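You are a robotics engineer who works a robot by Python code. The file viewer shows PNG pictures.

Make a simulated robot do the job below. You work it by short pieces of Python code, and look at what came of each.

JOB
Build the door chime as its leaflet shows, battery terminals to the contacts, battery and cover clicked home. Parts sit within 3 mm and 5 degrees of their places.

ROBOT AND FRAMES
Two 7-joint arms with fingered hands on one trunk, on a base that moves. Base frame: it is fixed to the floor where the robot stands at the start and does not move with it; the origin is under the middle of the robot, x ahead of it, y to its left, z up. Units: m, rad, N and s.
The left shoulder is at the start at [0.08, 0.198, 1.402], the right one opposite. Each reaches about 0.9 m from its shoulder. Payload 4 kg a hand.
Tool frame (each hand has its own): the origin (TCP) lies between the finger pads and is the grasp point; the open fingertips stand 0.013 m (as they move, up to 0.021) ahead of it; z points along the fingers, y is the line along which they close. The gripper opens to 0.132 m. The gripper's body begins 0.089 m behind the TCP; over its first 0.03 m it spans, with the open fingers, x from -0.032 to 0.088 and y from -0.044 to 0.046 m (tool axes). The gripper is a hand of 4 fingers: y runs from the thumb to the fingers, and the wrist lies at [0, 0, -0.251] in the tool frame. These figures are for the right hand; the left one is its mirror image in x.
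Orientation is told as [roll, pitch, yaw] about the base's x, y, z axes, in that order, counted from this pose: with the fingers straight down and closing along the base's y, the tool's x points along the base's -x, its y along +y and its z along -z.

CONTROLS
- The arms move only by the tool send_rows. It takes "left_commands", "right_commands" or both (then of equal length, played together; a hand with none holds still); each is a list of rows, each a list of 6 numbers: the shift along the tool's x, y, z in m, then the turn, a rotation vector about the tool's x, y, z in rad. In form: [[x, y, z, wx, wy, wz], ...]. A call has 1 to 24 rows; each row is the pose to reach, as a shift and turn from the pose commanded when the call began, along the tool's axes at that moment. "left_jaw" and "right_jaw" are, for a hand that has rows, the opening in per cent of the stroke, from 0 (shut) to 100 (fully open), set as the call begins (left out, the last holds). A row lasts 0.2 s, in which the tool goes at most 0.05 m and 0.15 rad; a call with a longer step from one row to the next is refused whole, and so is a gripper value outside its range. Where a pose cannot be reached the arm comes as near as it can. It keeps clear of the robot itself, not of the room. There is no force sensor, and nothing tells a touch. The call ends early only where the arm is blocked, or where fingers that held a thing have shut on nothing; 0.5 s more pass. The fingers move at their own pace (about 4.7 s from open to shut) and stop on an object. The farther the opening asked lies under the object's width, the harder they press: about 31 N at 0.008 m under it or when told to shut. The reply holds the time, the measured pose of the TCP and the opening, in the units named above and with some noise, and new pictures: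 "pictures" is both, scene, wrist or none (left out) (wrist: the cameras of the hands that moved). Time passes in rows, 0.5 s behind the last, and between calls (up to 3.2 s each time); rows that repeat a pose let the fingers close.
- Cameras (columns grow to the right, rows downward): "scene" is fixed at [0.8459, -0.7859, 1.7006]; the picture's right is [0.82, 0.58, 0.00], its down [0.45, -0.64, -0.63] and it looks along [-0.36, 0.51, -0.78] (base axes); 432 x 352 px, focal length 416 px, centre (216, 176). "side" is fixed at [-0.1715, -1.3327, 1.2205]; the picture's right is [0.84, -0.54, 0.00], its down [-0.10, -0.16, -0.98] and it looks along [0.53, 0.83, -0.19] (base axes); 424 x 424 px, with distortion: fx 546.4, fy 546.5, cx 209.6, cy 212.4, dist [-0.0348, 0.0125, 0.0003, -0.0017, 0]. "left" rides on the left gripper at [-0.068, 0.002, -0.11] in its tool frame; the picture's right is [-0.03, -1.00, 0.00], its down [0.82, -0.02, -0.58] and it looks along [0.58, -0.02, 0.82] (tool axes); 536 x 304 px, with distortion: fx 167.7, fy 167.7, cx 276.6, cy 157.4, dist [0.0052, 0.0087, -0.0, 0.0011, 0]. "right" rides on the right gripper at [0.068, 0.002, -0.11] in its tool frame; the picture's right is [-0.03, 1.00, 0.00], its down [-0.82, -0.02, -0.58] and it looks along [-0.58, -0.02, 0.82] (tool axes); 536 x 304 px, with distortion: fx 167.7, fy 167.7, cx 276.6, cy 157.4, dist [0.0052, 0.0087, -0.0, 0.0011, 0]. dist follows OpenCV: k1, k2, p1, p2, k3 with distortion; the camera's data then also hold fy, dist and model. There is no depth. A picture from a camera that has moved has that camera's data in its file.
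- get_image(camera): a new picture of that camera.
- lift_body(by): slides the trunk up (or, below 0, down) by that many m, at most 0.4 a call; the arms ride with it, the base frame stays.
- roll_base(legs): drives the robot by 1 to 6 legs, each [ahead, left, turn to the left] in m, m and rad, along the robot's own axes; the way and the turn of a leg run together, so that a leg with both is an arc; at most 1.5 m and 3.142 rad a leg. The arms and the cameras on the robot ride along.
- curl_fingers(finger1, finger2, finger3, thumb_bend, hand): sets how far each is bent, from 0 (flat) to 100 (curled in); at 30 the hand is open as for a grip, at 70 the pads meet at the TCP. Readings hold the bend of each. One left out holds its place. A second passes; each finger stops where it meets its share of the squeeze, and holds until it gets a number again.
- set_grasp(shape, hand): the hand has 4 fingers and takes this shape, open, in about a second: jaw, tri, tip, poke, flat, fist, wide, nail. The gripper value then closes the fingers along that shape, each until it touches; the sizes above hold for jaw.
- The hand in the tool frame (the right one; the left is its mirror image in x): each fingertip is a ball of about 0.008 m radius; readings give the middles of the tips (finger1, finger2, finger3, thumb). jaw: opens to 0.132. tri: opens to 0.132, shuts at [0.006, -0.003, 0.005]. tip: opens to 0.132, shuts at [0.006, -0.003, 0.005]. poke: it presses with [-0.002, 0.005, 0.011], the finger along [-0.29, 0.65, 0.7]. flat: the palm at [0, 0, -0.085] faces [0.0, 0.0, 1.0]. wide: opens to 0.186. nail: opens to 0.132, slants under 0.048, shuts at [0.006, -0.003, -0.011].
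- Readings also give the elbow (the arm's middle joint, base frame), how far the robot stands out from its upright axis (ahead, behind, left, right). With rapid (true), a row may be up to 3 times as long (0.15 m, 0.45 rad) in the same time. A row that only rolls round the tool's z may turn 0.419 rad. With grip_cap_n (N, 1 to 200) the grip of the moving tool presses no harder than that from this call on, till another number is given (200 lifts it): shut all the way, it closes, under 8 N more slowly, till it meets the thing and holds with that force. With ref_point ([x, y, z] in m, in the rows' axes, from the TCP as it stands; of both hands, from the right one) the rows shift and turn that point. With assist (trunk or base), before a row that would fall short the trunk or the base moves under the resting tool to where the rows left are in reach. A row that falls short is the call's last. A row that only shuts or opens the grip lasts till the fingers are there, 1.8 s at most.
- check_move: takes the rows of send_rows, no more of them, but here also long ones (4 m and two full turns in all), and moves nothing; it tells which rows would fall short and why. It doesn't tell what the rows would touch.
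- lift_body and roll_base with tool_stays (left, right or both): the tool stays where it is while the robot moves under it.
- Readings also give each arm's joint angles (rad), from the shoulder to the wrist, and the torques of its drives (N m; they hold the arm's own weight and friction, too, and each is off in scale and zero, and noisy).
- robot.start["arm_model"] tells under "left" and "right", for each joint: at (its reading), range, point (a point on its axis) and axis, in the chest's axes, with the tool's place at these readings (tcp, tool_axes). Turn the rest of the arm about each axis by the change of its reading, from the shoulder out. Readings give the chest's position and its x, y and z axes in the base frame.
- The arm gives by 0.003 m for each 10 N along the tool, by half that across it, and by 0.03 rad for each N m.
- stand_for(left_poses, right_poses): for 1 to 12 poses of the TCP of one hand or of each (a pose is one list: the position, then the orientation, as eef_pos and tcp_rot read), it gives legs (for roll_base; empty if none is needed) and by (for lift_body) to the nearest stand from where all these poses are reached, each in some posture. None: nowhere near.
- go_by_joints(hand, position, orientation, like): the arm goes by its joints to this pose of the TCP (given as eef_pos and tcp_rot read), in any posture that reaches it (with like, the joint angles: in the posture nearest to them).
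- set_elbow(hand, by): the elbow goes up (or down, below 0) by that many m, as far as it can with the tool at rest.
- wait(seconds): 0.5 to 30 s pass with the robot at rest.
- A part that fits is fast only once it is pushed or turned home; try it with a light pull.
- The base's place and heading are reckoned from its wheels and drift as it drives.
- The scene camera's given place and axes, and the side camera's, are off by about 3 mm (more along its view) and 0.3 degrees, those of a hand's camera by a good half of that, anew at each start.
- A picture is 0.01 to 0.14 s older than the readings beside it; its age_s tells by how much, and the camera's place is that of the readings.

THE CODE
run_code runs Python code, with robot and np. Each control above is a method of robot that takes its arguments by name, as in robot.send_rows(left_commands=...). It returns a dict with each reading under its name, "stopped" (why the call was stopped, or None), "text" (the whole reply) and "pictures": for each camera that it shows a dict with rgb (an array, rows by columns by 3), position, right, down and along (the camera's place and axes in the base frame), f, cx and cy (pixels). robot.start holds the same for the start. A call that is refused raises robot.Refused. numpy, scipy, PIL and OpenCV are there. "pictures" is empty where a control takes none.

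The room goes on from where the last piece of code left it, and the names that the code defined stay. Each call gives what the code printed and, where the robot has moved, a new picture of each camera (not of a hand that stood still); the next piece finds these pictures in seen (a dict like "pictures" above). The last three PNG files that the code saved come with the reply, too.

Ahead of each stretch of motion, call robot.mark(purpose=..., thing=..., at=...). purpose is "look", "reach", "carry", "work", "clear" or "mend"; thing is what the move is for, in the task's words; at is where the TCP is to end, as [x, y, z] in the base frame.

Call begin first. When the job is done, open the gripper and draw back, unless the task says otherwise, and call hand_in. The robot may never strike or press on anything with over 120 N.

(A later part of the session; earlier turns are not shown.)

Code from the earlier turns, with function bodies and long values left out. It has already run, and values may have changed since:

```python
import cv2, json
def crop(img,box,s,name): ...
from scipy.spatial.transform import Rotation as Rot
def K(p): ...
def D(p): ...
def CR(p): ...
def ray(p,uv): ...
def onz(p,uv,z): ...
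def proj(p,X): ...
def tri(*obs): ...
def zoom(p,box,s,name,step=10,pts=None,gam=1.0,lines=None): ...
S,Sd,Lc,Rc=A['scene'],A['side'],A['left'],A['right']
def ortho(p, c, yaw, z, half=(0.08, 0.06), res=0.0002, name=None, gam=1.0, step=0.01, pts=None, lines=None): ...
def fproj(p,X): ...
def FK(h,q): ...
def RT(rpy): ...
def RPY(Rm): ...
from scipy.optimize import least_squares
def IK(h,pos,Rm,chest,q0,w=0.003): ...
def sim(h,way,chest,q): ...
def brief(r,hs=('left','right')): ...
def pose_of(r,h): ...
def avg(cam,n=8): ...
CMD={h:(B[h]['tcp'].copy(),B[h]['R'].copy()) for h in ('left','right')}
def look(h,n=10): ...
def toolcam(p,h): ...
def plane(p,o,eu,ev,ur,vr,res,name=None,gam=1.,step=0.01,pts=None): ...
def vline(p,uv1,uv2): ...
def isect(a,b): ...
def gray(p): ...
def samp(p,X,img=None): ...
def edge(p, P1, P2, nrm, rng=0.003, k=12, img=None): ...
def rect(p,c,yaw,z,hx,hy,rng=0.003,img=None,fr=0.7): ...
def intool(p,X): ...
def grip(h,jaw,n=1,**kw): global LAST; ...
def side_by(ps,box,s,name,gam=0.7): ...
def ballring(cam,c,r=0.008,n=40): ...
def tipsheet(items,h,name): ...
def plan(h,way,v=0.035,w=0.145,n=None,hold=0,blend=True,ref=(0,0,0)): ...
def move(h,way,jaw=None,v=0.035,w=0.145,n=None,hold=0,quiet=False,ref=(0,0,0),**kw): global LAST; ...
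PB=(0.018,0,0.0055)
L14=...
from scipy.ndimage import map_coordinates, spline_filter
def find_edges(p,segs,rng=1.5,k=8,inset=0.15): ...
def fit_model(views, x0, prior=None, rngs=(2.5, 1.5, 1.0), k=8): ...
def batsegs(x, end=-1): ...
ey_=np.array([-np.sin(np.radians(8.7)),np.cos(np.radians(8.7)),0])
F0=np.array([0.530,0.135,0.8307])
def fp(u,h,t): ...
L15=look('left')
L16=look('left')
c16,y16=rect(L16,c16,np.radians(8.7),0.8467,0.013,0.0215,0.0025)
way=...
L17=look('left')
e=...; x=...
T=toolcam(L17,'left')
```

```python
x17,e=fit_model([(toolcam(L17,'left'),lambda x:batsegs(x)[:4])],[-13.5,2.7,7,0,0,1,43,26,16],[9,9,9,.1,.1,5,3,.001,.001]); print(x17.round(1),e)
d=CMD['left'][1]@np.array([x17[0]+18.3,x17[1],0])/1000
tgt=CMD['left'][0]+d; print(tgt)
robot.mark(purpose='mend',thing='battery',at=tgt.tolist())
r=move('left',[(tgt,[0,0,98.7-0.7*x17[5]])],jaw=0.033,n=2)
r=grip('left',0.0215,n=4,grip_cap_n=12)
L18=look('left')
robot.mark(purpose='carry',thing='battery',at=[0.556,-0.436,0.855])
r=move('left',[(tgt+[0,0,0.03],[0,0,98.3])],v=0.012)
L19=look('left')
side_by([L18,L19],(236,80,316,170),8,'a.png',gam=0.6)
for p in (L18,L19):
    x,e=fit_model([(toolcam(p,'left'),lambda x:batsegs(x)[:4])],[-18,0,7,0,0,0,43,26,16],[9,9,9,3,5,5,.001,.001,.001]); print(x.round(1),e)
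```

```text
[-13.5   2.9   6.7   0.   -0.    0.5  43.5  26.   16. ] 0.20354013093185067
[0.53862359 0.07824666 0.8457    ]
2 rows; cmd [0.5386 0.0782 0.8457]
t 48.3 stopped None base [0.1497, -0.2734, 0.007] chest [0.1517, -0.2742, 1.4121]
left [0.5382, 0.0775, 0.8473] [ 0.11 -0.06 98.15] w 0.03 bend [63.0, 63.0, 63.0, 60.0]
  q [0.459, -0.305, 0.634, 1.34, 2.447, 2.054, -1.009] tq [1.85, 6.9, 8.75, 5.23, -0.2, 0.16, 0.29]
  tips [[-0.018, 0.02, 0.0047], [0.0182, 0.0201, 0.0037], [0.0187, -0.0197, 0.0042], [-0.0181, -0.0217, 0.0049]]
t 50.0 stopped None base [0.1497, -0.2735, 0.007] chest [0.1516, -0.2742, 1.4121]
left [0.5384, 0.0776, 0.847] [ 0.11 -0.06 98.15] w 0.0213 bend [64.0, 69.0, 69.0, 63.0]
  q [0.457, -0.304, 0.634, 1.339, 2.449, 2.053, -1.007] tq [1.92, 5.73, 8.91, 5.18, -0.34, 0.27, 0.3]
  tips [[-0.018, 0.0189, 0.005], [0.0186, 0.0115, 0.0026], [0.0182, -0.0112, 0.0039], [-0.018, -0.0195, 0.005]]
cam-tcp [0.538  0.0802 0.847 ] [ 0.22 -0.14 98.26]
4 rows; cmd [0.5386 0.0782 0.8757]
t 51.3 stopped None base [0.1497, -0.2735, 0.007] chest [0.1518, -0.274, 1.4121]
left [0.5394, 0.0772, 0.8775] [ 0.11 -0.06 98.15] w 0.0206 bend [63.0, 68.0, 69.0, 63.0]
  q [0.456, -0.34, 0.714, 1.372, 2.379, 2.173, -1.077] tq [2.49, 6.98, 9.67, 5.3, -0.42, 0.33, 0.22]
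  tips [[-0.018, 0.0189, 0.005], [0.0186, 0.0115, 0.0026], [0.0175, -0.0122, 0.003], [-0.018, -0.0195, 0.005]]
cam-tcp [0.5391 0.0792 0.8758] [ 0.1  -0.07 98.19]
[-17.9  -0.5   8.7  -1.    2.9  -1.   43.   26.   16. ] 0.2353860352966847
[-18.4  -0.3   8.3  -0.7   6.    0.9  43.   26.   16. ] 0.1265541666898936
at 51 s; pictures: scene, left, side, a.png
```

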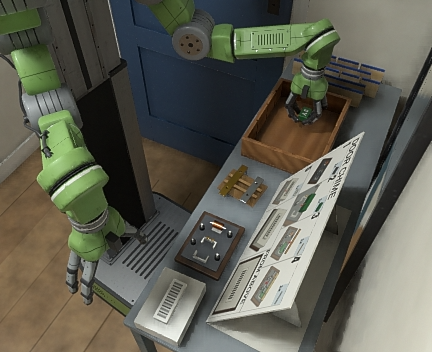

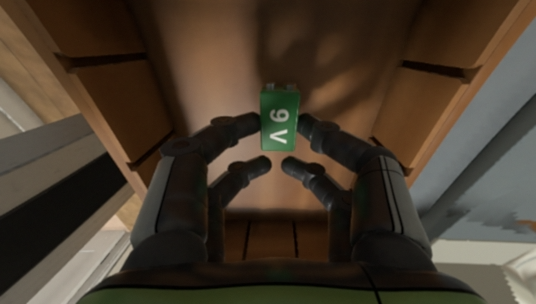

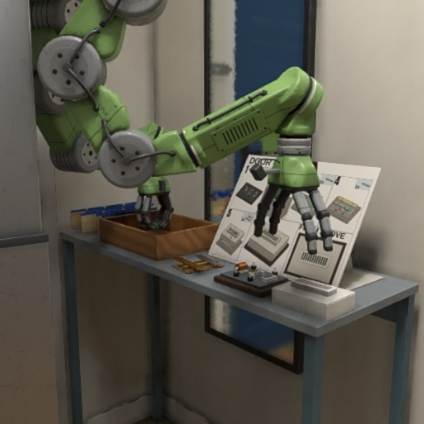

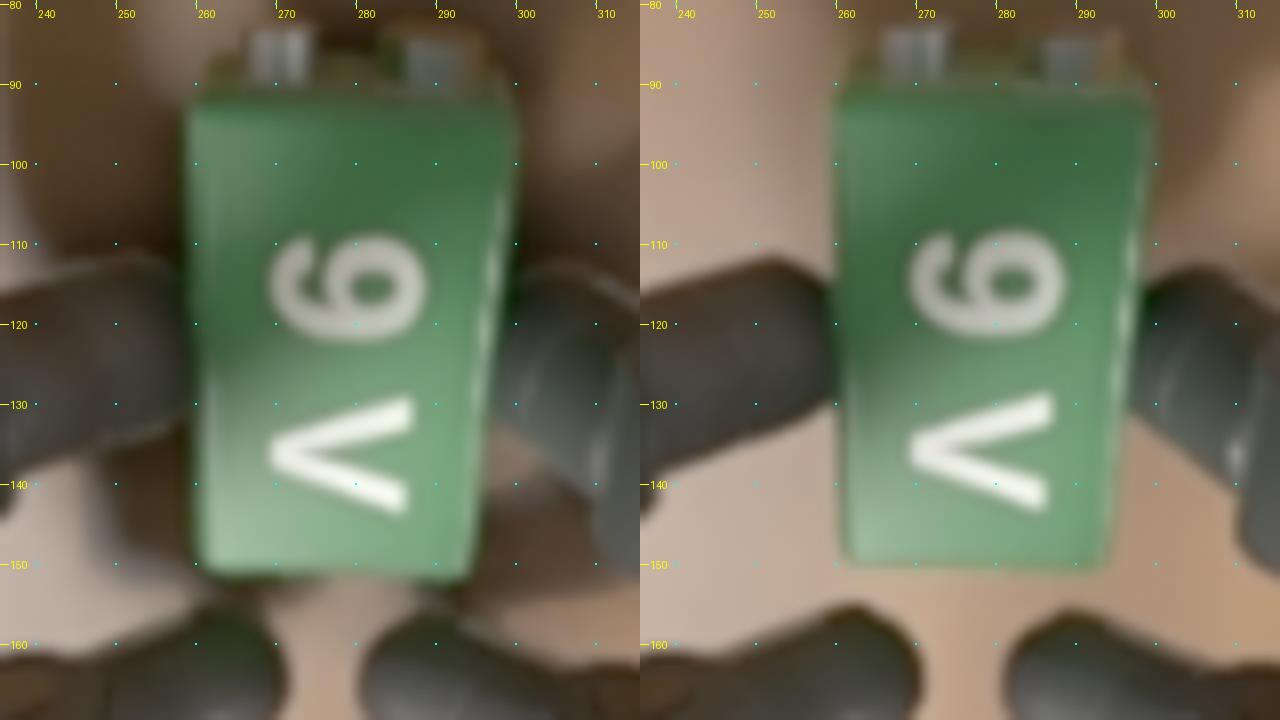

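```python
way=[([0.5386,0.06,0.915],[0,0,98.3]),([0.540,-0.06,0.93],[0,0,98.3]),([0.548,-0.28,0.925],[0,0,98.3]),([0.5575,-0.440,0.90],[0,0,98.3])]
rows,Z=plan('left',way,v=0.035); ck=robot.check_move(left_commands=rows); print(ck['text'])
if ck['text'].startswith('every'):
    robot.mark(purpose='carry',thing='battery',at=[0.5575,-0.440,0.856])
    r=move('left',way,v=0.035)
    L20=look('left',16)
    zoom(L20,(196,20,356,180),7,'a.png',gam=0.7)
    Sd20=avg('side',6); zoom(Sd20,(215,225,305,300),12,'b.png',gam=0.7)
```

```text
every row is in reach
left fingertips at the last pose, as now bent (base frame): [[0.536, -0.425, 0.895], [0.548, -0.46, 0.897], [0.572, -0.457, 0.897], [0.574, -0.42, 0.895]]
17 rows; cmd [ 0.5575 -0.44    0.9   ]
t 55.9 stopped None base [0.1497, -0.2735, 0.007] chest [0.1526, -0.2753, 1.4129]
left [0.5585, -0.4393, 0.901] [ 0.11 -0.06 98.15] w 0.0225 bend [63.0, 66.0, 66.0, 63.0]
  q [-0.838, 0.312, 0.346, 1.065, 2.403, 2.138, 0.239] tq [2.18, 13.36, 10.82, 5.33, -0.35, 0.27, 0.25]
  tips [[-0.018, 0.0189, 0.005], [0.0176, 0.0141, 0.0043], [0.018, -0.0149, 0.0048], [-0.018, -0.0195, 0.005]]
cam-tcp [ 0.5581 -0.4386  0.8991] [ 0.25 -0.08 98.15]
at 56 s; pictures: scene, left, side, a.png, b.png
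```

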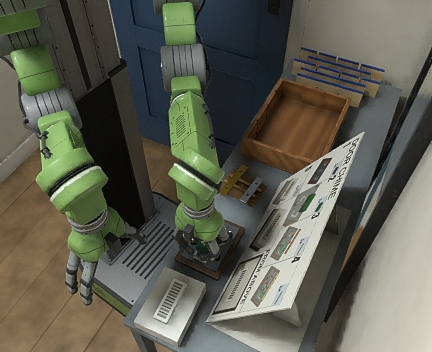

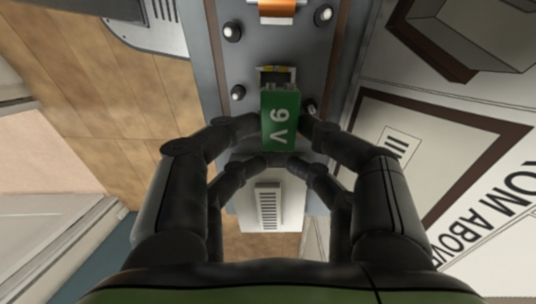

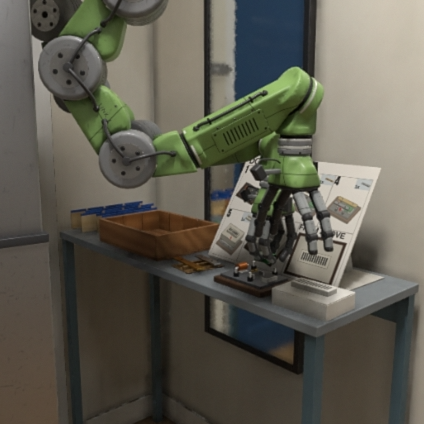

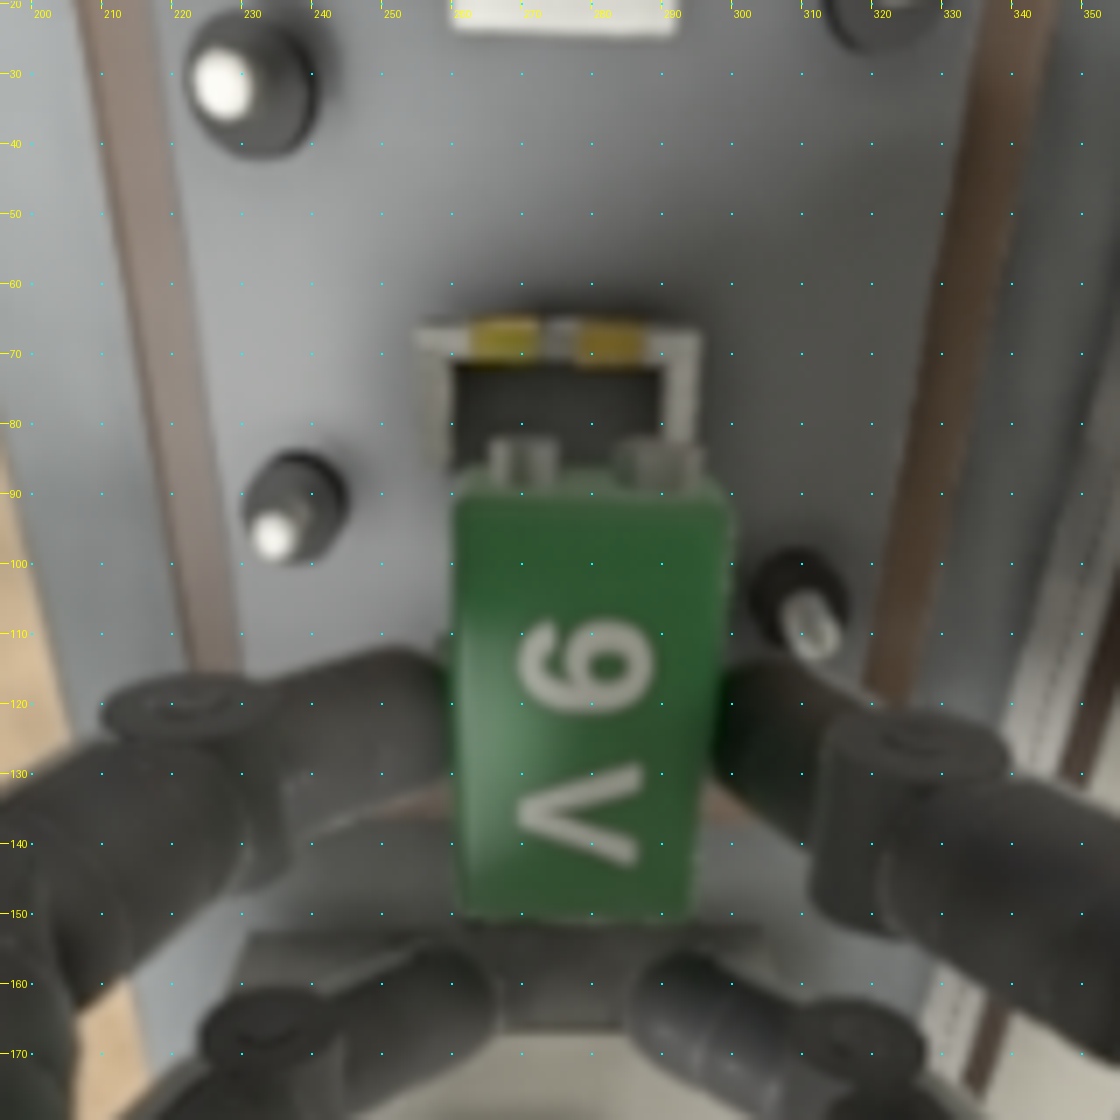

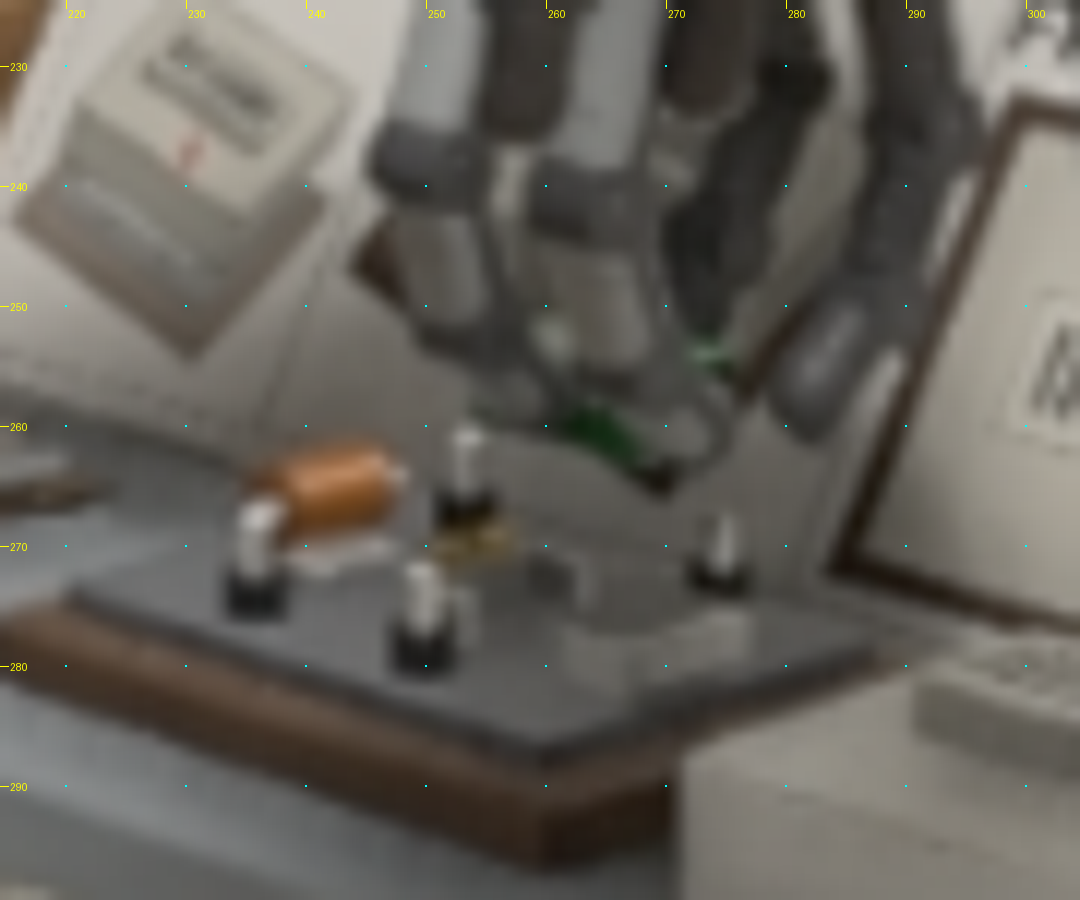

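```python
def blob(p,uv,r=4,sign=1,th=0.5):
    g=np.asarray(p['rgb']).mean(-1)*sign; u,v=uv
    for it in range(4):
        U,V=np.meshgrid(np.arange(-r,r+.01,.25)+u,np.arange(-r,r+.01,.25)+v); I=map_coordinates(g,[V,U],order=3,mode='nearest'); m=(U-u)**2+(V-v)**2<=r*r
        lo,hi=np.percentile(I[m],10),I[m].max(); w=np.clip((I-lo)/(hi-lo)-th,0,0.25)*m; u,v=(w*U).sum()/w.sum(),(w*V).sum()/w.sum()
    return (round(float(u),2),round(float(v),2))
def shifted(p,d):
    q=dict(p); q['position']=np.array(p['position'])+np.array(d[:3])/1000
    M=CR(p)@Rot.from_rotvec(np.radians(d[3:6])).as_matrix().T; q['right'],q['down'],q['along']=M; return q
V={'S':S,'Sd':Sd,'Lc':Lc,'Rc':Rc,'L20':L20}
OBS={'NL':{'S':blob(S,(201.4,223.5),2),'Sd':(235.8,267.3),'Lc':blob(Lc,(490.6,131.6),3),'Rc':blob(Rc,(257.6,197.5),2.5),'L20':blob(L20,(227.2,31.3),7)},
 'NR':{'S':blob(S,(192.4,238.2),2),'Sd':(249.7,272.3),'Lc':blob(Lc,(527,128),3),'Rc':blob(Rc,(236.7,200),2.5),'L20':blob(L20,(234.4,96.2),5)},
 'FL':{'S':blob(S,(229.4,231.2),2),'Sd':(253.5,261.2),'Lc':blob(Lc,(516,84),4),'L20':blob(L20,(328,12),7)},
 'FR':{'S':blob(S,(216.8,253.6),2),'Sd':(274.6,267.8),'Rc':blob(Rc,(241.2,220.3),2),'L20':(312.2,110.6)},
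 'pNL':{'S':(205.3,214.5),'Sd':(220,273.3),'Lc':(445,135.5),'Rc':(276.8,184)},
 'pNR':{'S':(180.4,254.6),'Sd':(259.3,287),'Rc':(218.5,191.7)},
 'pFL':{'S':(238.6,228.3),'Lc':(477.3,75)},
 'pFR':{'S':(215.4,271.4),'Sd':(287.5,278.3)},
 'wNL':{'S':(204,210.6),'Sd':(213.5,276),'Lc':(432,139),'Rc':(281.5,177.5)},
 'wFL':{'S':(244.6,227.7),'Lc':(466.5,67)},
 'wNR':{'S':(173.6,258),'Sd':(260,292.5),'Rc':(212.3,186.3)},
 'bNL':{'S':(204.3,237.2),'Lc':(510.5,114.7),'Rc':(248.8,201.3),'L20':(256.8,68.0)},
 'bFL':{'S':(215.5,242.3),'Lc':(528,92.8),'L20':(293.6,68.7)},
 'bNR':{'S':(193.3,255.3),'Rc':(226.2,204.2)},
 'bFR':{'S':(205,261),'Rc':(230.5,212.8)}}
def BA(V,OBS,sig):
    ks=list(V); ns=list(OBS); X0=np.array([tri(*[(V[k],uv) for k,uv in OBS[n].items()])[0] for n in ns])*1000
    def res(x):
        d=x[:6*len(ks)].reshape(-1,6); X=x[6*len(ks):].reshape(-1,3)/1000; C={k:shifted(V[k],d[i]) for i,k in enumerate(ks)}
        e=[(fproj(C[k],X[j])[0]-uv)/0.35 for j,n in enumerate(ns) for k,uv in OBS[n].items()]
        return np.concatenate(e+[d[i]/np.repeat(sig[k],3) for i,k in enumerate(ks)])
    s=least_squares(res,np.r_[np.zeros(6*len(ks)),X0.ravel()],loss='soft_l1')
    d=s.x[:6*len(ks)].reshape(-1,6); X=s.x[6*len(ks):].reshape(-1,3)/1000
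    print('rms',np.sqrt((s.fun[:-6*len(ks)]**2).mean())*0.35)
    return dict(zip(ks,d)),dict(zip(ns,X))
dC,XP=BA(V,OBS,{'S':(3.5,.3),'Sd':(3.5,.3),'Lc':(2,.2),'Rc':(2.5,.25),'L20':(.05,.01)})
for k in dC: print(k,dC[k].round(2))
CC=np.mean([XP[k] for k in('pNL','pNR','pFL','pFR')],0)
v=(XP['pNL']-XP['pNR'])+(XP['pFL']-XP['pFR'])+(XP['NL']-XP['NR'])+(XP['FL']-XP['FR']); YC=np.arctan2(-v[0],v[1]); print(CC,np.degrees(YC))
RC=Rot.from_euler('z',YC).as_matrix()
for n in XP: print(n,XP[n].round(4),((XP[n]-CC)@RC*1000).round(1),intool(L20,XP[n]))
x20,e=fit_model([(toolcam(L20,'left'),lambda x:batsegs(x)[:4])],[-18,0,7,0,0,0,43,26,16],[9,9,9,3,5,5,.001,.001,.001]); print(x20.round(1),e)
ortho(L20,CC,YC,0.851,name='a.png',res=0.00015,gam=0.7)
```

```text
rms 0.16270549542355278
S [-0.8   0.09  0.78  0.06  0.09 -0.  ]
Sd [-1.06 -0.31  0.31 -0.07  0.02  0.03]
Lc [-0.09 -0.17  0.83 -0.04 -0.01 -0.06]
Rc [ 2.84  1.07 -5.59  0.14  0.14  0.02]
L20 [-0. -0.  0. -0.  0.  0.]
[ 0.54839486 -0.39027159  0.84080974] 8.460359256557057
NL [ 0.5115 -0.3738  0.8617] [-34.1  21.7  20.9] [-70.7  36.9  37.6]
NR [ 0.5175 -0.4174  0.8618] [-34.5 -22.3  21. ] [-26.7  37.   37.5]
FL [ 0.577  -0.353   0.8613] [33.8 32.7 20.5] [-82.  -30.9  37.7]
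FR [ 0.5868 -0.4183  0.8614] [ 33.8 -33.4  20.6] [-15.9 -31.4  37.6]
pNL [ 0.494  -0.3353  0.8413] [-45.7  62.3   0.5] [-111.2   48.6   58.2]
pNR [ 0.5128 -0.4585  0.8409] [-45.3 -62.3   0.1] [13.4 47.5 58.4]
pFL [ 0.5843 -0.3218  0.8406] [45.6 62.5 -0.2] [-111.8  -42.7   58.4]
pFR [ 0.6025 -0.4454  0.8404] [ 45.4 -62.5  -0.4] [ 13.2 -43.2  58.5]
wNL [ 0.4828 -0.3253  0.8344] [-55.3  73.9  -6.4] [-122.7   58.2   65.1]
wFL [ 0.593  -0.3082  0.8336] [56.2 74.6 -7.2] [-124.   -53.3   65.4]
wNR [ 0.5035 -0.4719  0.8343] [-56.5 -74.2  -6.5] [25.4 58.6 65. ]
bNL [ 0.5334 -0.3943  0.8509] [-15.4  -1.8  10.1] [-47.3  18.   48.3]
bFL [ 0.5638 -0.3896  0.8511] [15.3 -1.6 10.3] [-47.6 -12.7  48. ]
bNR [ 0.5418 -0.4461  0.8504] [-14.7 -54.2   9.6] [ 5.2 17.  48.8]
bFR [ 0.5719 -0.4423  0.8502] [ 15.6 -54.9   9.4] [  5.7 -13.3  48.8]
[-17.9  -0.7   8.4  -3.4   8.6   2.3  43.   26.   16. ] 0.20495917687621748
at 56 s; pictures: a.png
```

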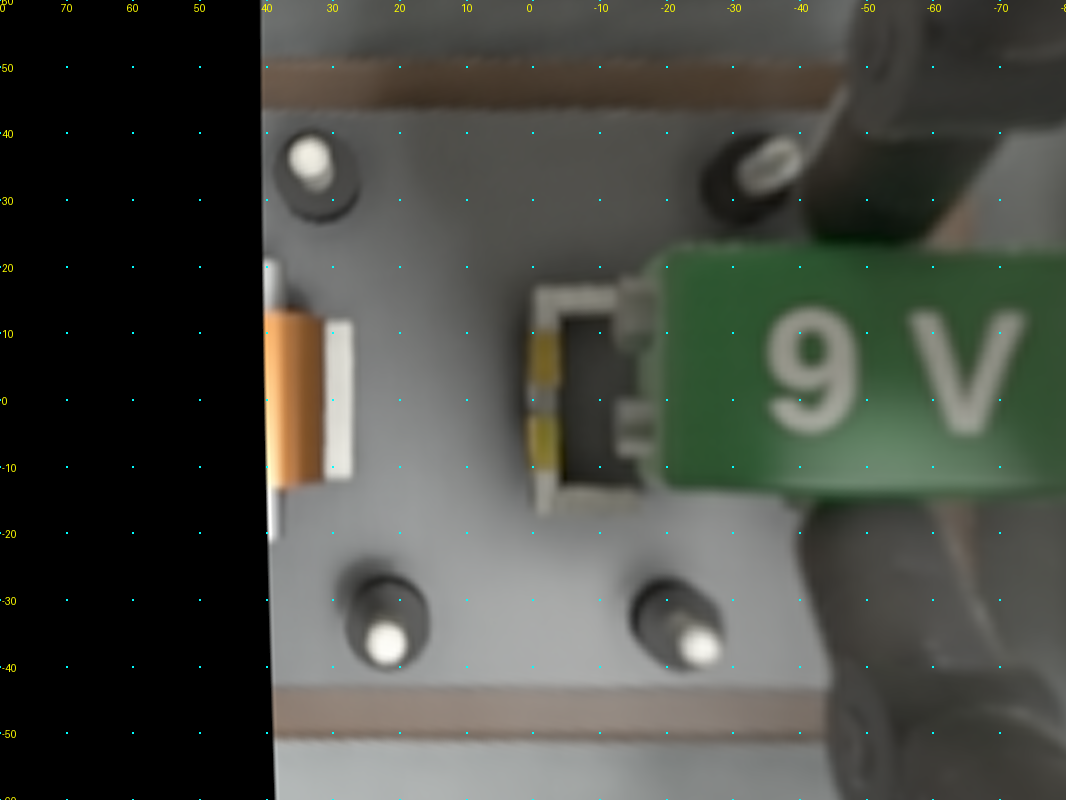

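```python
for p in (L17,L18,L19,L20):
    x,e=fit_model([(toolcam(p,'left'),lambda x:batsegs(x)[:4])],[-13.5 if p is L17 else -18.7,2.9 if p is L17 else -0.4,8.3,0,0.5,0,44.5,26,16],[9,9,.5,.1,.1,5,1,1,.001],k=14); print(x.round(1),round(e,2))
plane(toolcam(L20,'left'),[0,0,0.0003],[0,1,0],[1,0,0],(-0.025,0.025),(-0.05,0.012),0.00008,'b.png',gam=0.55,step=0.005)
yawb=x[5]
Rc_=CMD['left'][1]; pin=CMD['left'][0]+Rc_@np.array([-0.020,0,0])+Rc_@np.array([-0.00095,0.00225-x[1]/1000,0])
yw=98.3+0.31+yawb*0.8; print(pin,yw)
pin[2]=0.8725
r=move('left',[(pin+[0,0,0.008],[0,0,yw]),(pin,[0,0,yw])],v=0.01,ref=(-0.02,0,0))
L21=look('left',16)
zoom(L21,(216,40,336,170),8,'a.png',gam=0.6)
```

```text
[-12.7   2.9   8.3   0.    0.5   1.   44.   26.4  16. ] 0.18
[-18.5  -0.6   8.3   0.    0.5  -0.6  44.4  25.8  16. ] 0.3
[-18.7  -0.4   8.3  -0.    0.5   0.8  44.5  25.9  16. ] 0.13
[-18.4  -1.1   8.3  -0.    0.5   1.2  45.3  25.4  16. ] 0.2
[ 0.5511555 -0.4197538  0.9      ] 99.5410638586262
4 rows; cmd [ 0.5545 -0.4395  0.8725]
t 57.2 stopped None base [0.1497, -0.2735, 0.007] chest [0.1527, -0.2754, 1.4129]
left [0.5547, -0.4391, 0.8721] [ 0.    0.   99.29] w 0.0209 bend [64.0, 71.0, 71.0, 63.0]
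  q [-0.841, 0.323, 0.283, 1.045, 2.47, 2.023, 0.328] tq [2.06, 13.13, 10.68, 5.71, -0.33, 0.28, 0.23]
  tips [[-0.018, 0.0189, 0.005], [0.018, 0.0082, 0.0017], [0.0186, -0.0077, 0.0015], [-0.0182, -0.0191, 0.0054]]
cam-tcp [ 0.5548 -0.4375  0.8711] [ 0.01  0.09 99.38]
at 57 s; pictures: scene, left, side, b.png, a.png
```

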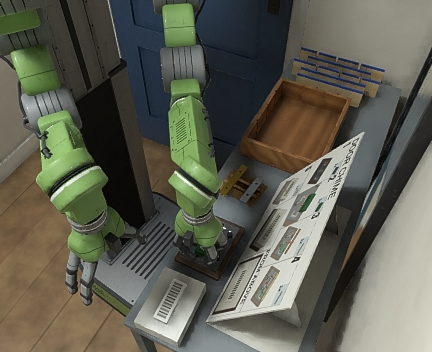

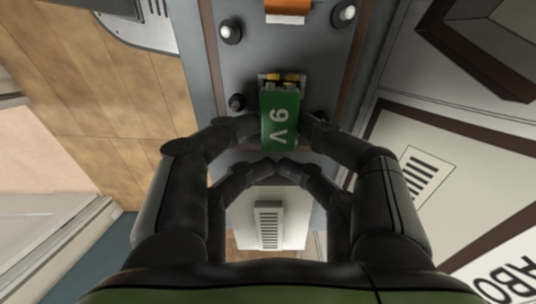

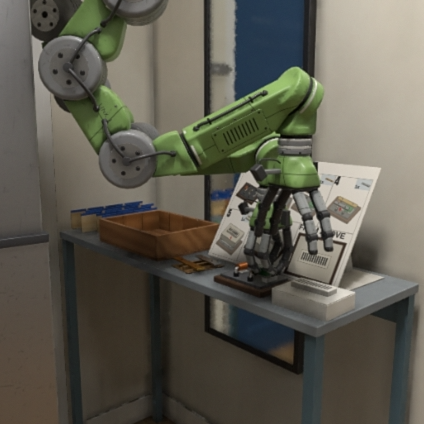

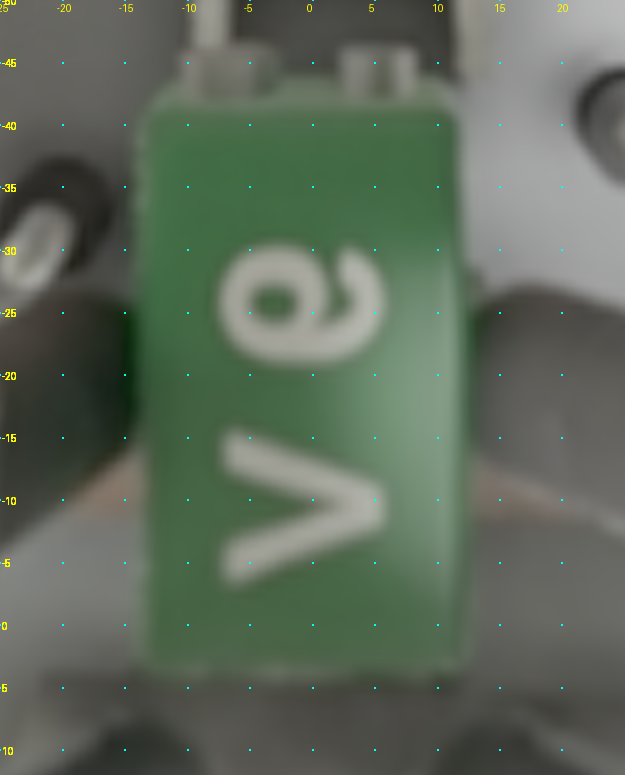

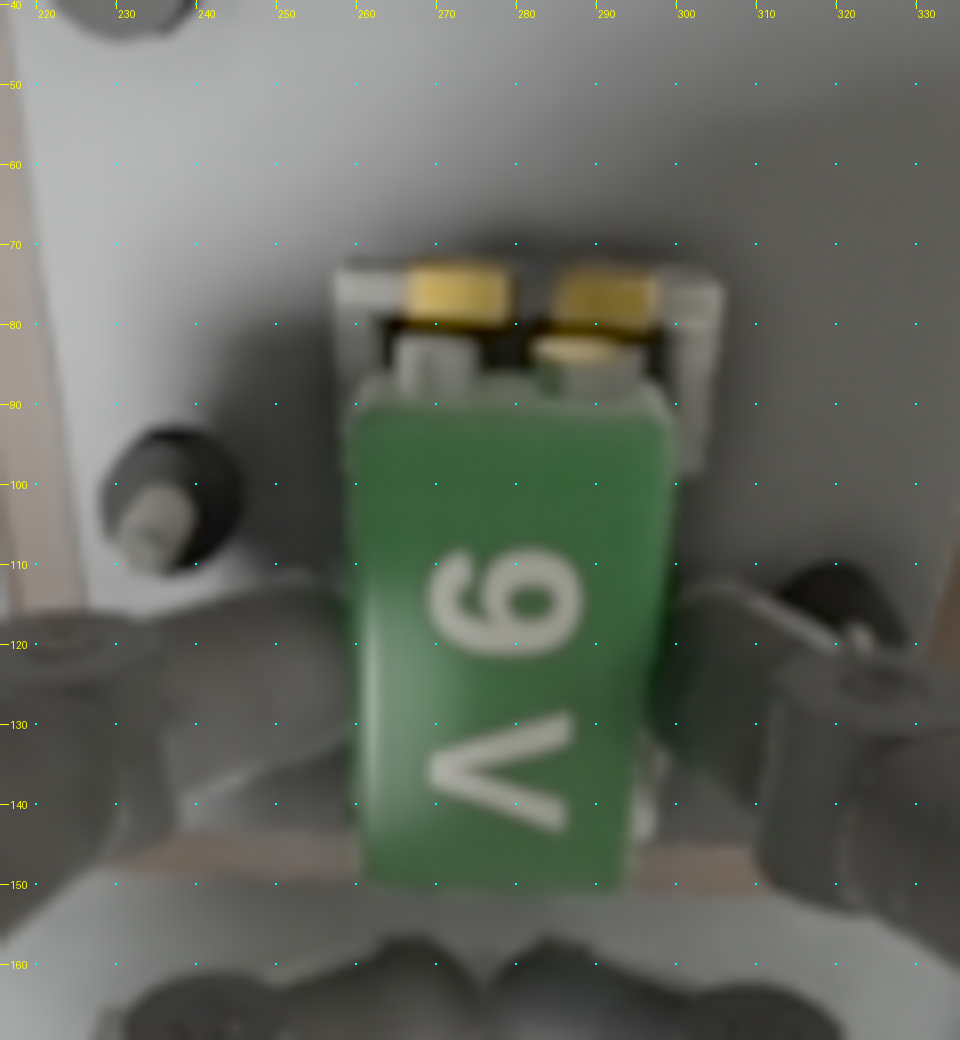

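```python
ZP=0.0
def chime_segs(x,which):
    # x: plate centre in the tool frame (mm), small rotation (deg) ; local x ahead, y left, z up
    Rb=Rot.from_rotvec(np.radians(x[3:6])).as_matrix()@np.array([[0,-1,0],[-1,0,0],[0,0,-1.]]); c=np.array(x[:3])
    return [((c+Rb@np.array(a,float))/1000,(c+Rb@np.array(b,float))/1000) for a,b in which]
def chime_pt(x,P):
    Rb=Rot.from_rotvec(np.radians(x[3:6])).as_matrix()@np.array([[0,-1,0],[-1,0,0],[0,0,-1.]]); return np.array(x[:3])+np.array(P,float)@Rb.T
PIN={'NL':(-34,22,20.7),'NR':(-34,-22,20.7),'FL':(34,33,20.7),'FR':(34,-33,20.7)}
E1=[((-45.5,25,0),(-45.5,-30,0)),((45.5,25,0),(45.5,-30,0)),((-56,25,-6.6),(-56,-30,-6.6)),((56,25,-6.6),(56,-30,-6.6)),((-16.8,-0.2,10),(16.8,-0.2,10)),((-16.8,0,10),(-16.8,-8,10)),((16.8,0,10),(16.8,-14,10)),((-36,-74,-6.6),(-20,-74,-6.6)),((20,-74,-6.6),(32,-74,-6.6))]
for nm,p in (('L20',L20),('L21',L21)):
    T=toolcam(p,'left'); c=intool(p,CC); 
    Rb=p['R'].T@RC@np.array([[0,-1,0],[-1,0,0],[0,0,-1.]]).T
    x0=np.r_[c,np.degrees(Rot.from_matrix(Rb).as_rotvec())]
    x,e=fit_model([(T,lambda x:chime_segs(x,E1[:7] if p is L20 else E1))],x0,[3,3,3,.2,.2,1],k=10); print(nm,x0.round(2),x.round(2),round(e,2),'holder',chime_pt(x,(0,-28.1,10)).round(2))
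xc21=x
zoom(T,(196,0,366,170),6.5,'a.png',gam=0.6,lines=[np.array(s) for s in chime_segs(x,E1)],pts=chime_pt(x,list(PIN.values()))/1000)
xb,e=fit_model([(T,lambda x:batsegs(x)[:4])],[-18.7,-0.4,8.3,0,0.5,0,44.5,26,16],[9,9,.5,.1,.1,5,1,1,.001],k=14); print(xb.round(2),round(e,2))
for uv in [(222,120.5),(326,126)]:
    o,d=ray(T,uv); print((o+d*(-0.026-o[0])/d[0])*1000)
plane(T,[0,0,0.0003],[0,1,0],[1,0,0],(-0.025,0.025),(-0.05,0.012),0.00008,'b.png',gam=0.55,step=0.005)
```

```text
L20 [-49.1    2.5   58.4    0.25   0.08  -0.31] [-50.03   2.57  56.33   0.24   0.11  -0.09] 0.23 holder [-21.95   2.57  46.28]
L21 [-47.7   -1.4   30.2    0.01  -0.09   0.92] [-48.42  -2.26  27.94   0.4   -0.12   1.18] 0.22 holder [-20.31  -1.6   18.  ]
[-18.64  -0.9    8.31  -0.     0.5    1.47  44.85  25.16  16.  ] 0.14
[-26.          34.59058895 -12.48451934]
[-26.         -28.68293964 -16.98290224]
at 57 s; pictures: a.png, b.png
```

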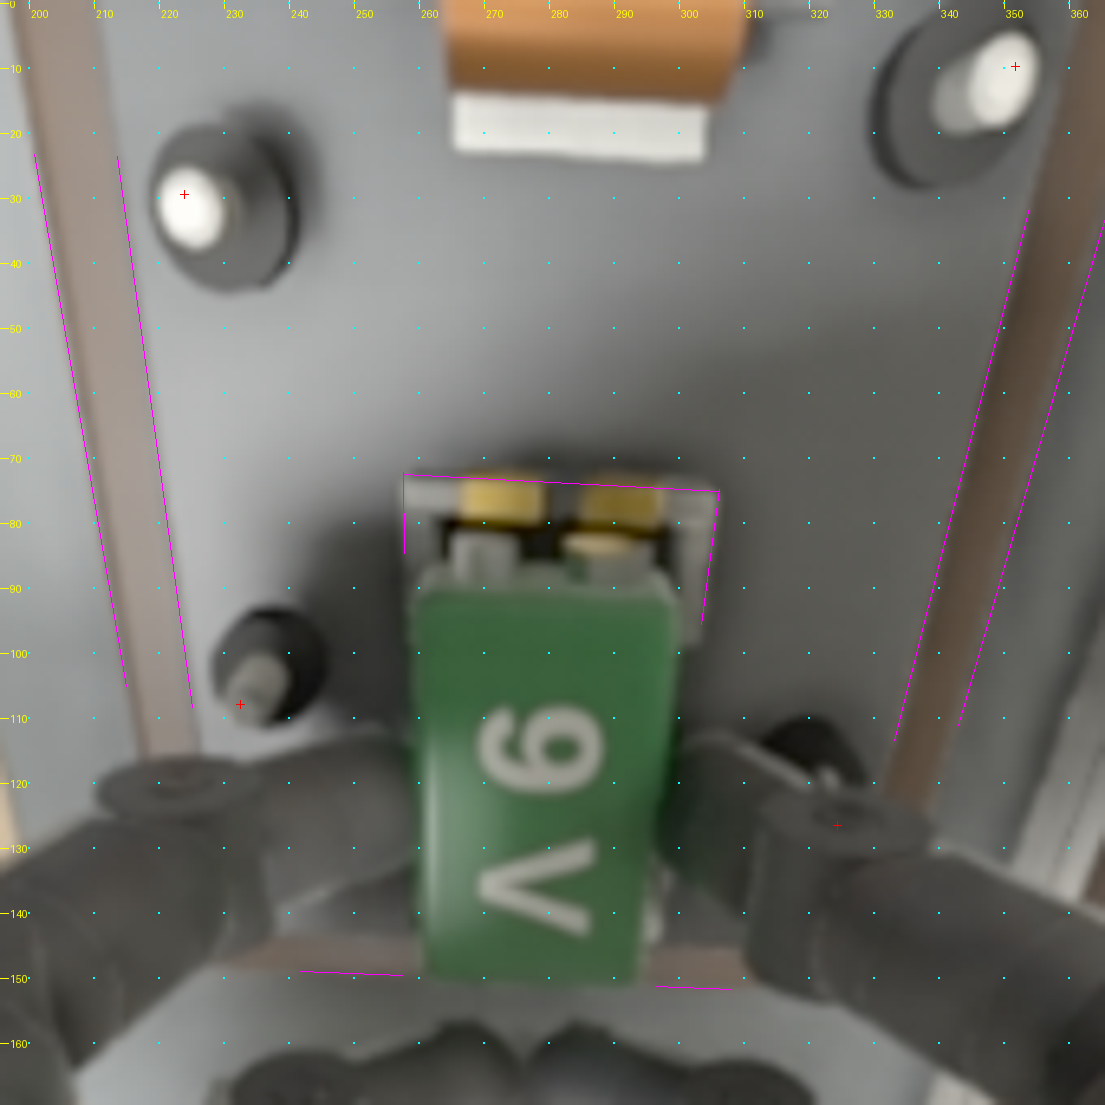

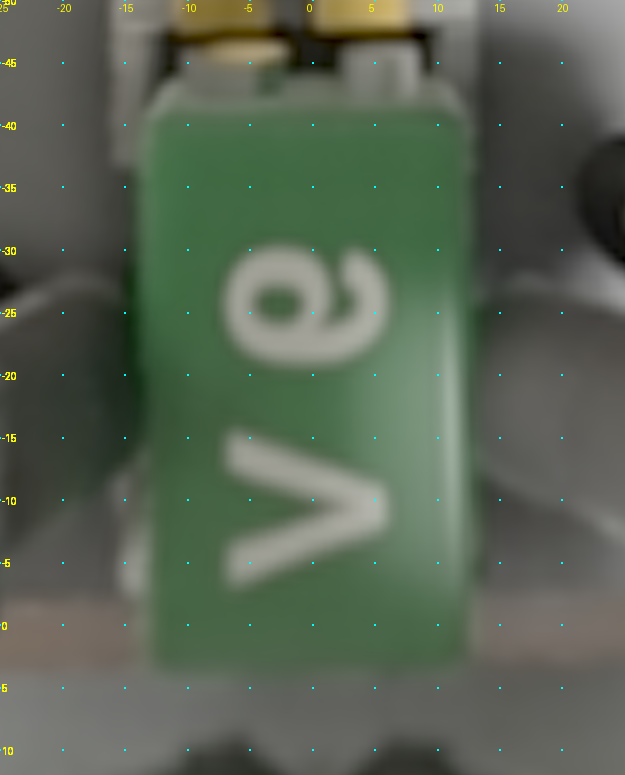

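```python
pin=pin+CMD['left'][1]@np.array([0.0002,-0.0008,0]); yw-=0.4
robot.mark(purpose='carry',thing='battery',at=[0.5552,-0.4396,0.8625])
r=move('left',[(pin+[0,0,-0.001],[0,0,yw]),(pin+[0,0,-0.010],[0,0,yw])],v=0.002,ref=(-0.02,0,0))
L22=look('left',16)
side_by([L21,L22],(226,55,326,165),7,'a.png',gam=0.6)
zoom(avg('side',6),(215,235,305,300),12,'b.png',gam=0.7)
```

```text
7 rows; cmd [ 0.5552 -0.4396  0.8625]
t 59.1 stopped None base [0.1497, -0.2734, 0.007] chest [0.1521, -0.2751, 1.4129]
left [0.5564, -0.4405, 0.8649] [ 0.   -0.11 99.29] w 0.0219 bend [63.0, 66.0, 66.0, 63.0]
  q [-0.843, 0.346, 0.258, 1.019, 2.489, 1.984, 0.349] tq [2.25, 12.96, 9.65, 4.79, -0.22, -0.02, 0.29]
  tips [[-0.018, 0.0189, 0.005], [0.019, 0.0163, 0.0035], [0.0184, -0.0151, 0.0035], [-0.0185, -0.02, 0.0054]]
cam-tcp [ 0.5559 -0.4386  0.8643] [ 0.08  0.07 99.23]
at 59 s; pictures: scene, left, side, a.png, b.png
```

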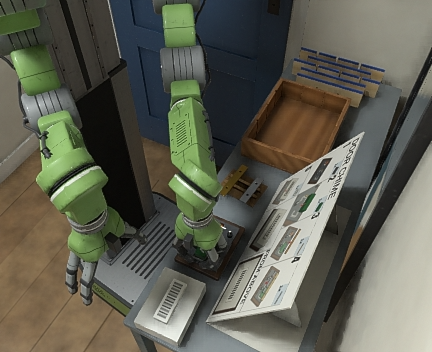

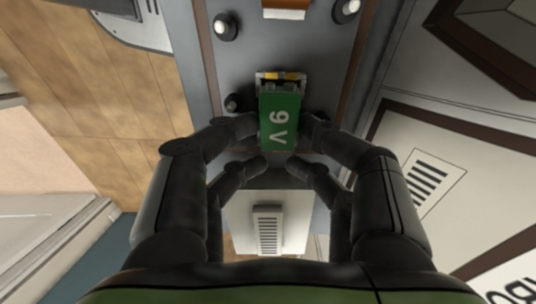

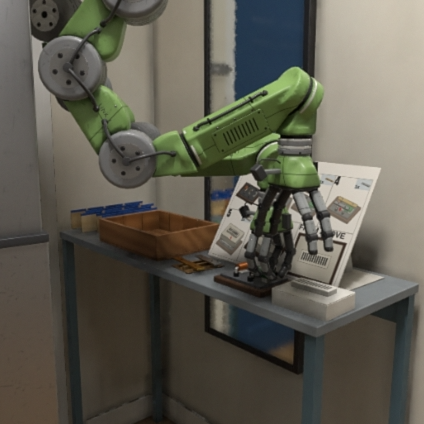

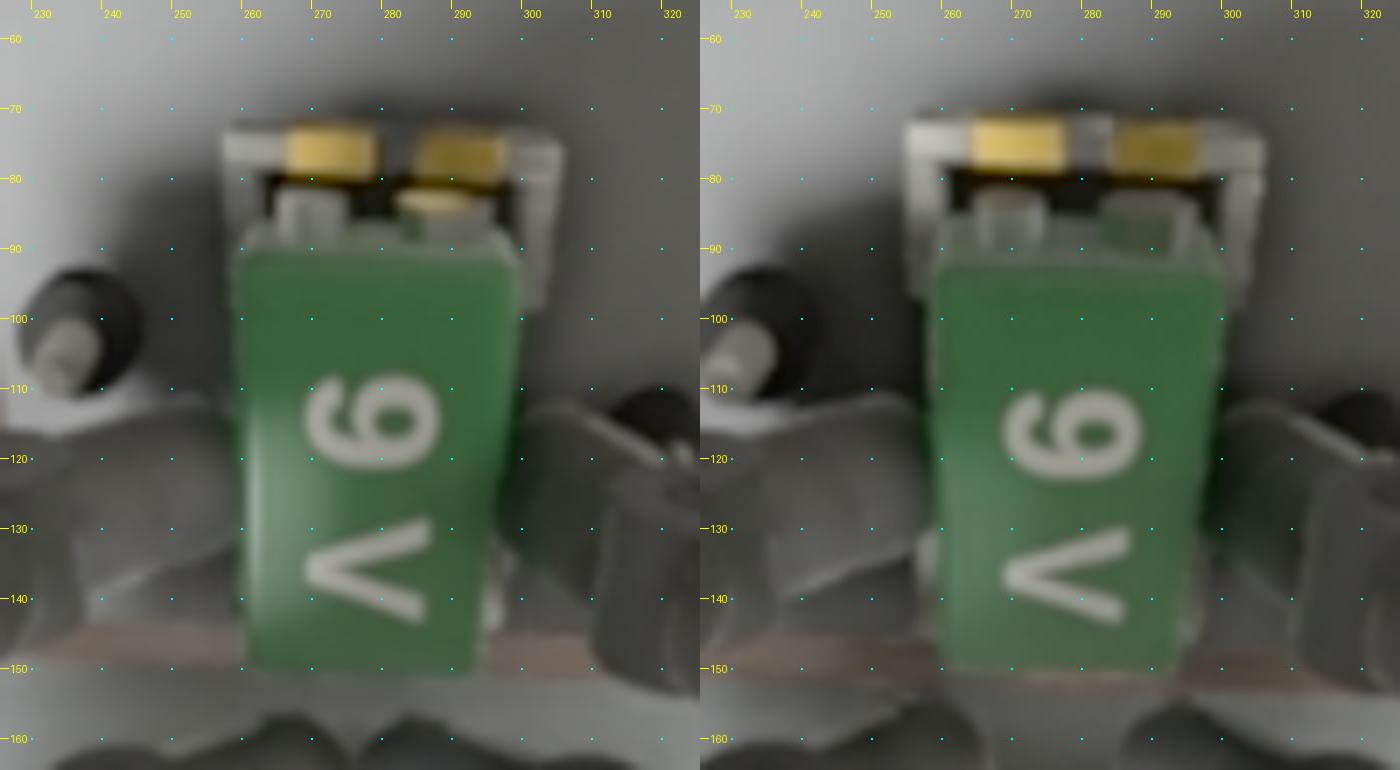

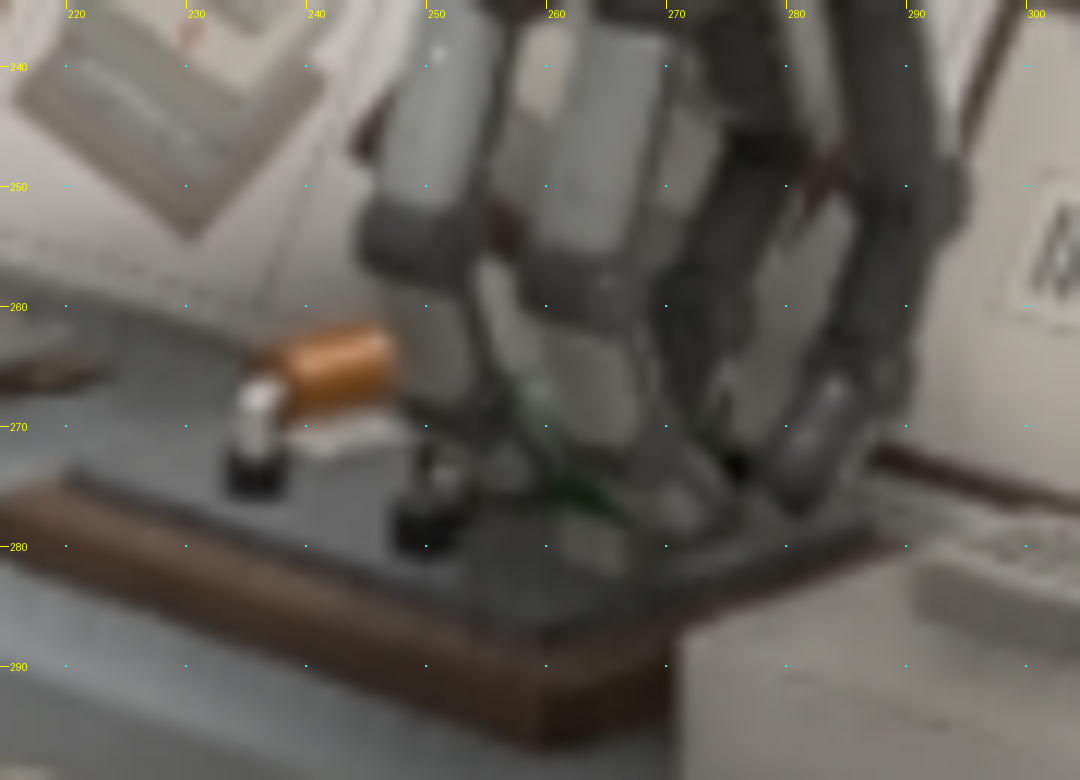

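```python
T22=toolcam(L22,'left'); T21=toolcam(L21,'left'); T20=toolcam(L20,'left')
for T,a,b in ((T20,(227.2,31.3),(328,12)),(T21,(225,31.5),(350,12)),(T22,(219,27),(354,6))):
    u1=blob(T,a,9);u2=blob(T,b,9); 
    def f(z):
        return [ray(T,u)[0]+ray(T,u)[1]*(z-ray(T,u)[0][2])/ray(T,u)[1][2] for u in (u1,u2)]
    P_=f(0.0); k=np.hypot(68,11)/1000/np.linalg.norm(P_[0]-P_[1]); z=-0.11+0.11*k; print(u1,u2,(np.array(f(z))*1000).round(1).tolist())
x,e=fit_model([(T22,lambda x:chime_segs(x,E1))],xc21+[-1,0.8,-6,0,0,0],[3,3,3,.2,.2,1],k=10); print(x.round(2),e,chime_pt(x,(0,-28.1,10)).round(2)); xc22=x
# battery motion in the hand, from the label and outline
g0=cv2.GaussianBlur(L21['rgb'].mean(-1).astype(np.float32),(0,0),0.5); g1=cv2.GaussianBlur(L22['rgb'].mean(-1).astype(np.float32),(0,0),0.5)
tm=g0[104:147,264:293].copy(); Wm=np.array([[1,0,264],[0,1,105]],np.float32)
cc,Wm=cv2.findTransformECC(tm,g1,Wm,cv2.MOTION_AFFINE,(3,200,1e-6),None,1); print(cc,Wm)
plane(T22,[0,0,chime_pt(x,(0,-28.1,10))[2]/1000],[0,1,0],[1,0,0],(-0.025,0.025),(-0.055,0.022),0.00008,'b.png',gam=0.55,step=0.005)
zoom(L22,(248,64,312,104),20,'a.png',gam=0.5,step=5)
zoom(avg('scene',6),(175,225,235,285),16,'c.png',gam=0.6)
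```

```text
(227.23, 31.75) (326.82, 13.57) [[-70.7, 36.9, 37.9], [-81.9, -31.1, 37.9]]
(224.62, 31.72) (349.52, 11.93) [[-70.1, 31.6, 9.1], [-80.0, -36.6, 9.1]]
(218.48, 26.93) (354.0, 3.49) [[-71.9, 32.6, 1.7], [-82.3, -35.5, 1.7]]
[-50.71  -1.27  21.     0.31  -0.16   1.03] 0.18588586002997565 [-22.59  -0.71  11.08]
0.9612441841092714 [[  1.0213616    0.00002707 263.78778   ]
 [ -0.01152655   0.9559278  106.44391   ]]
at 59 s; pictures: b.png, a.png, c.png
```

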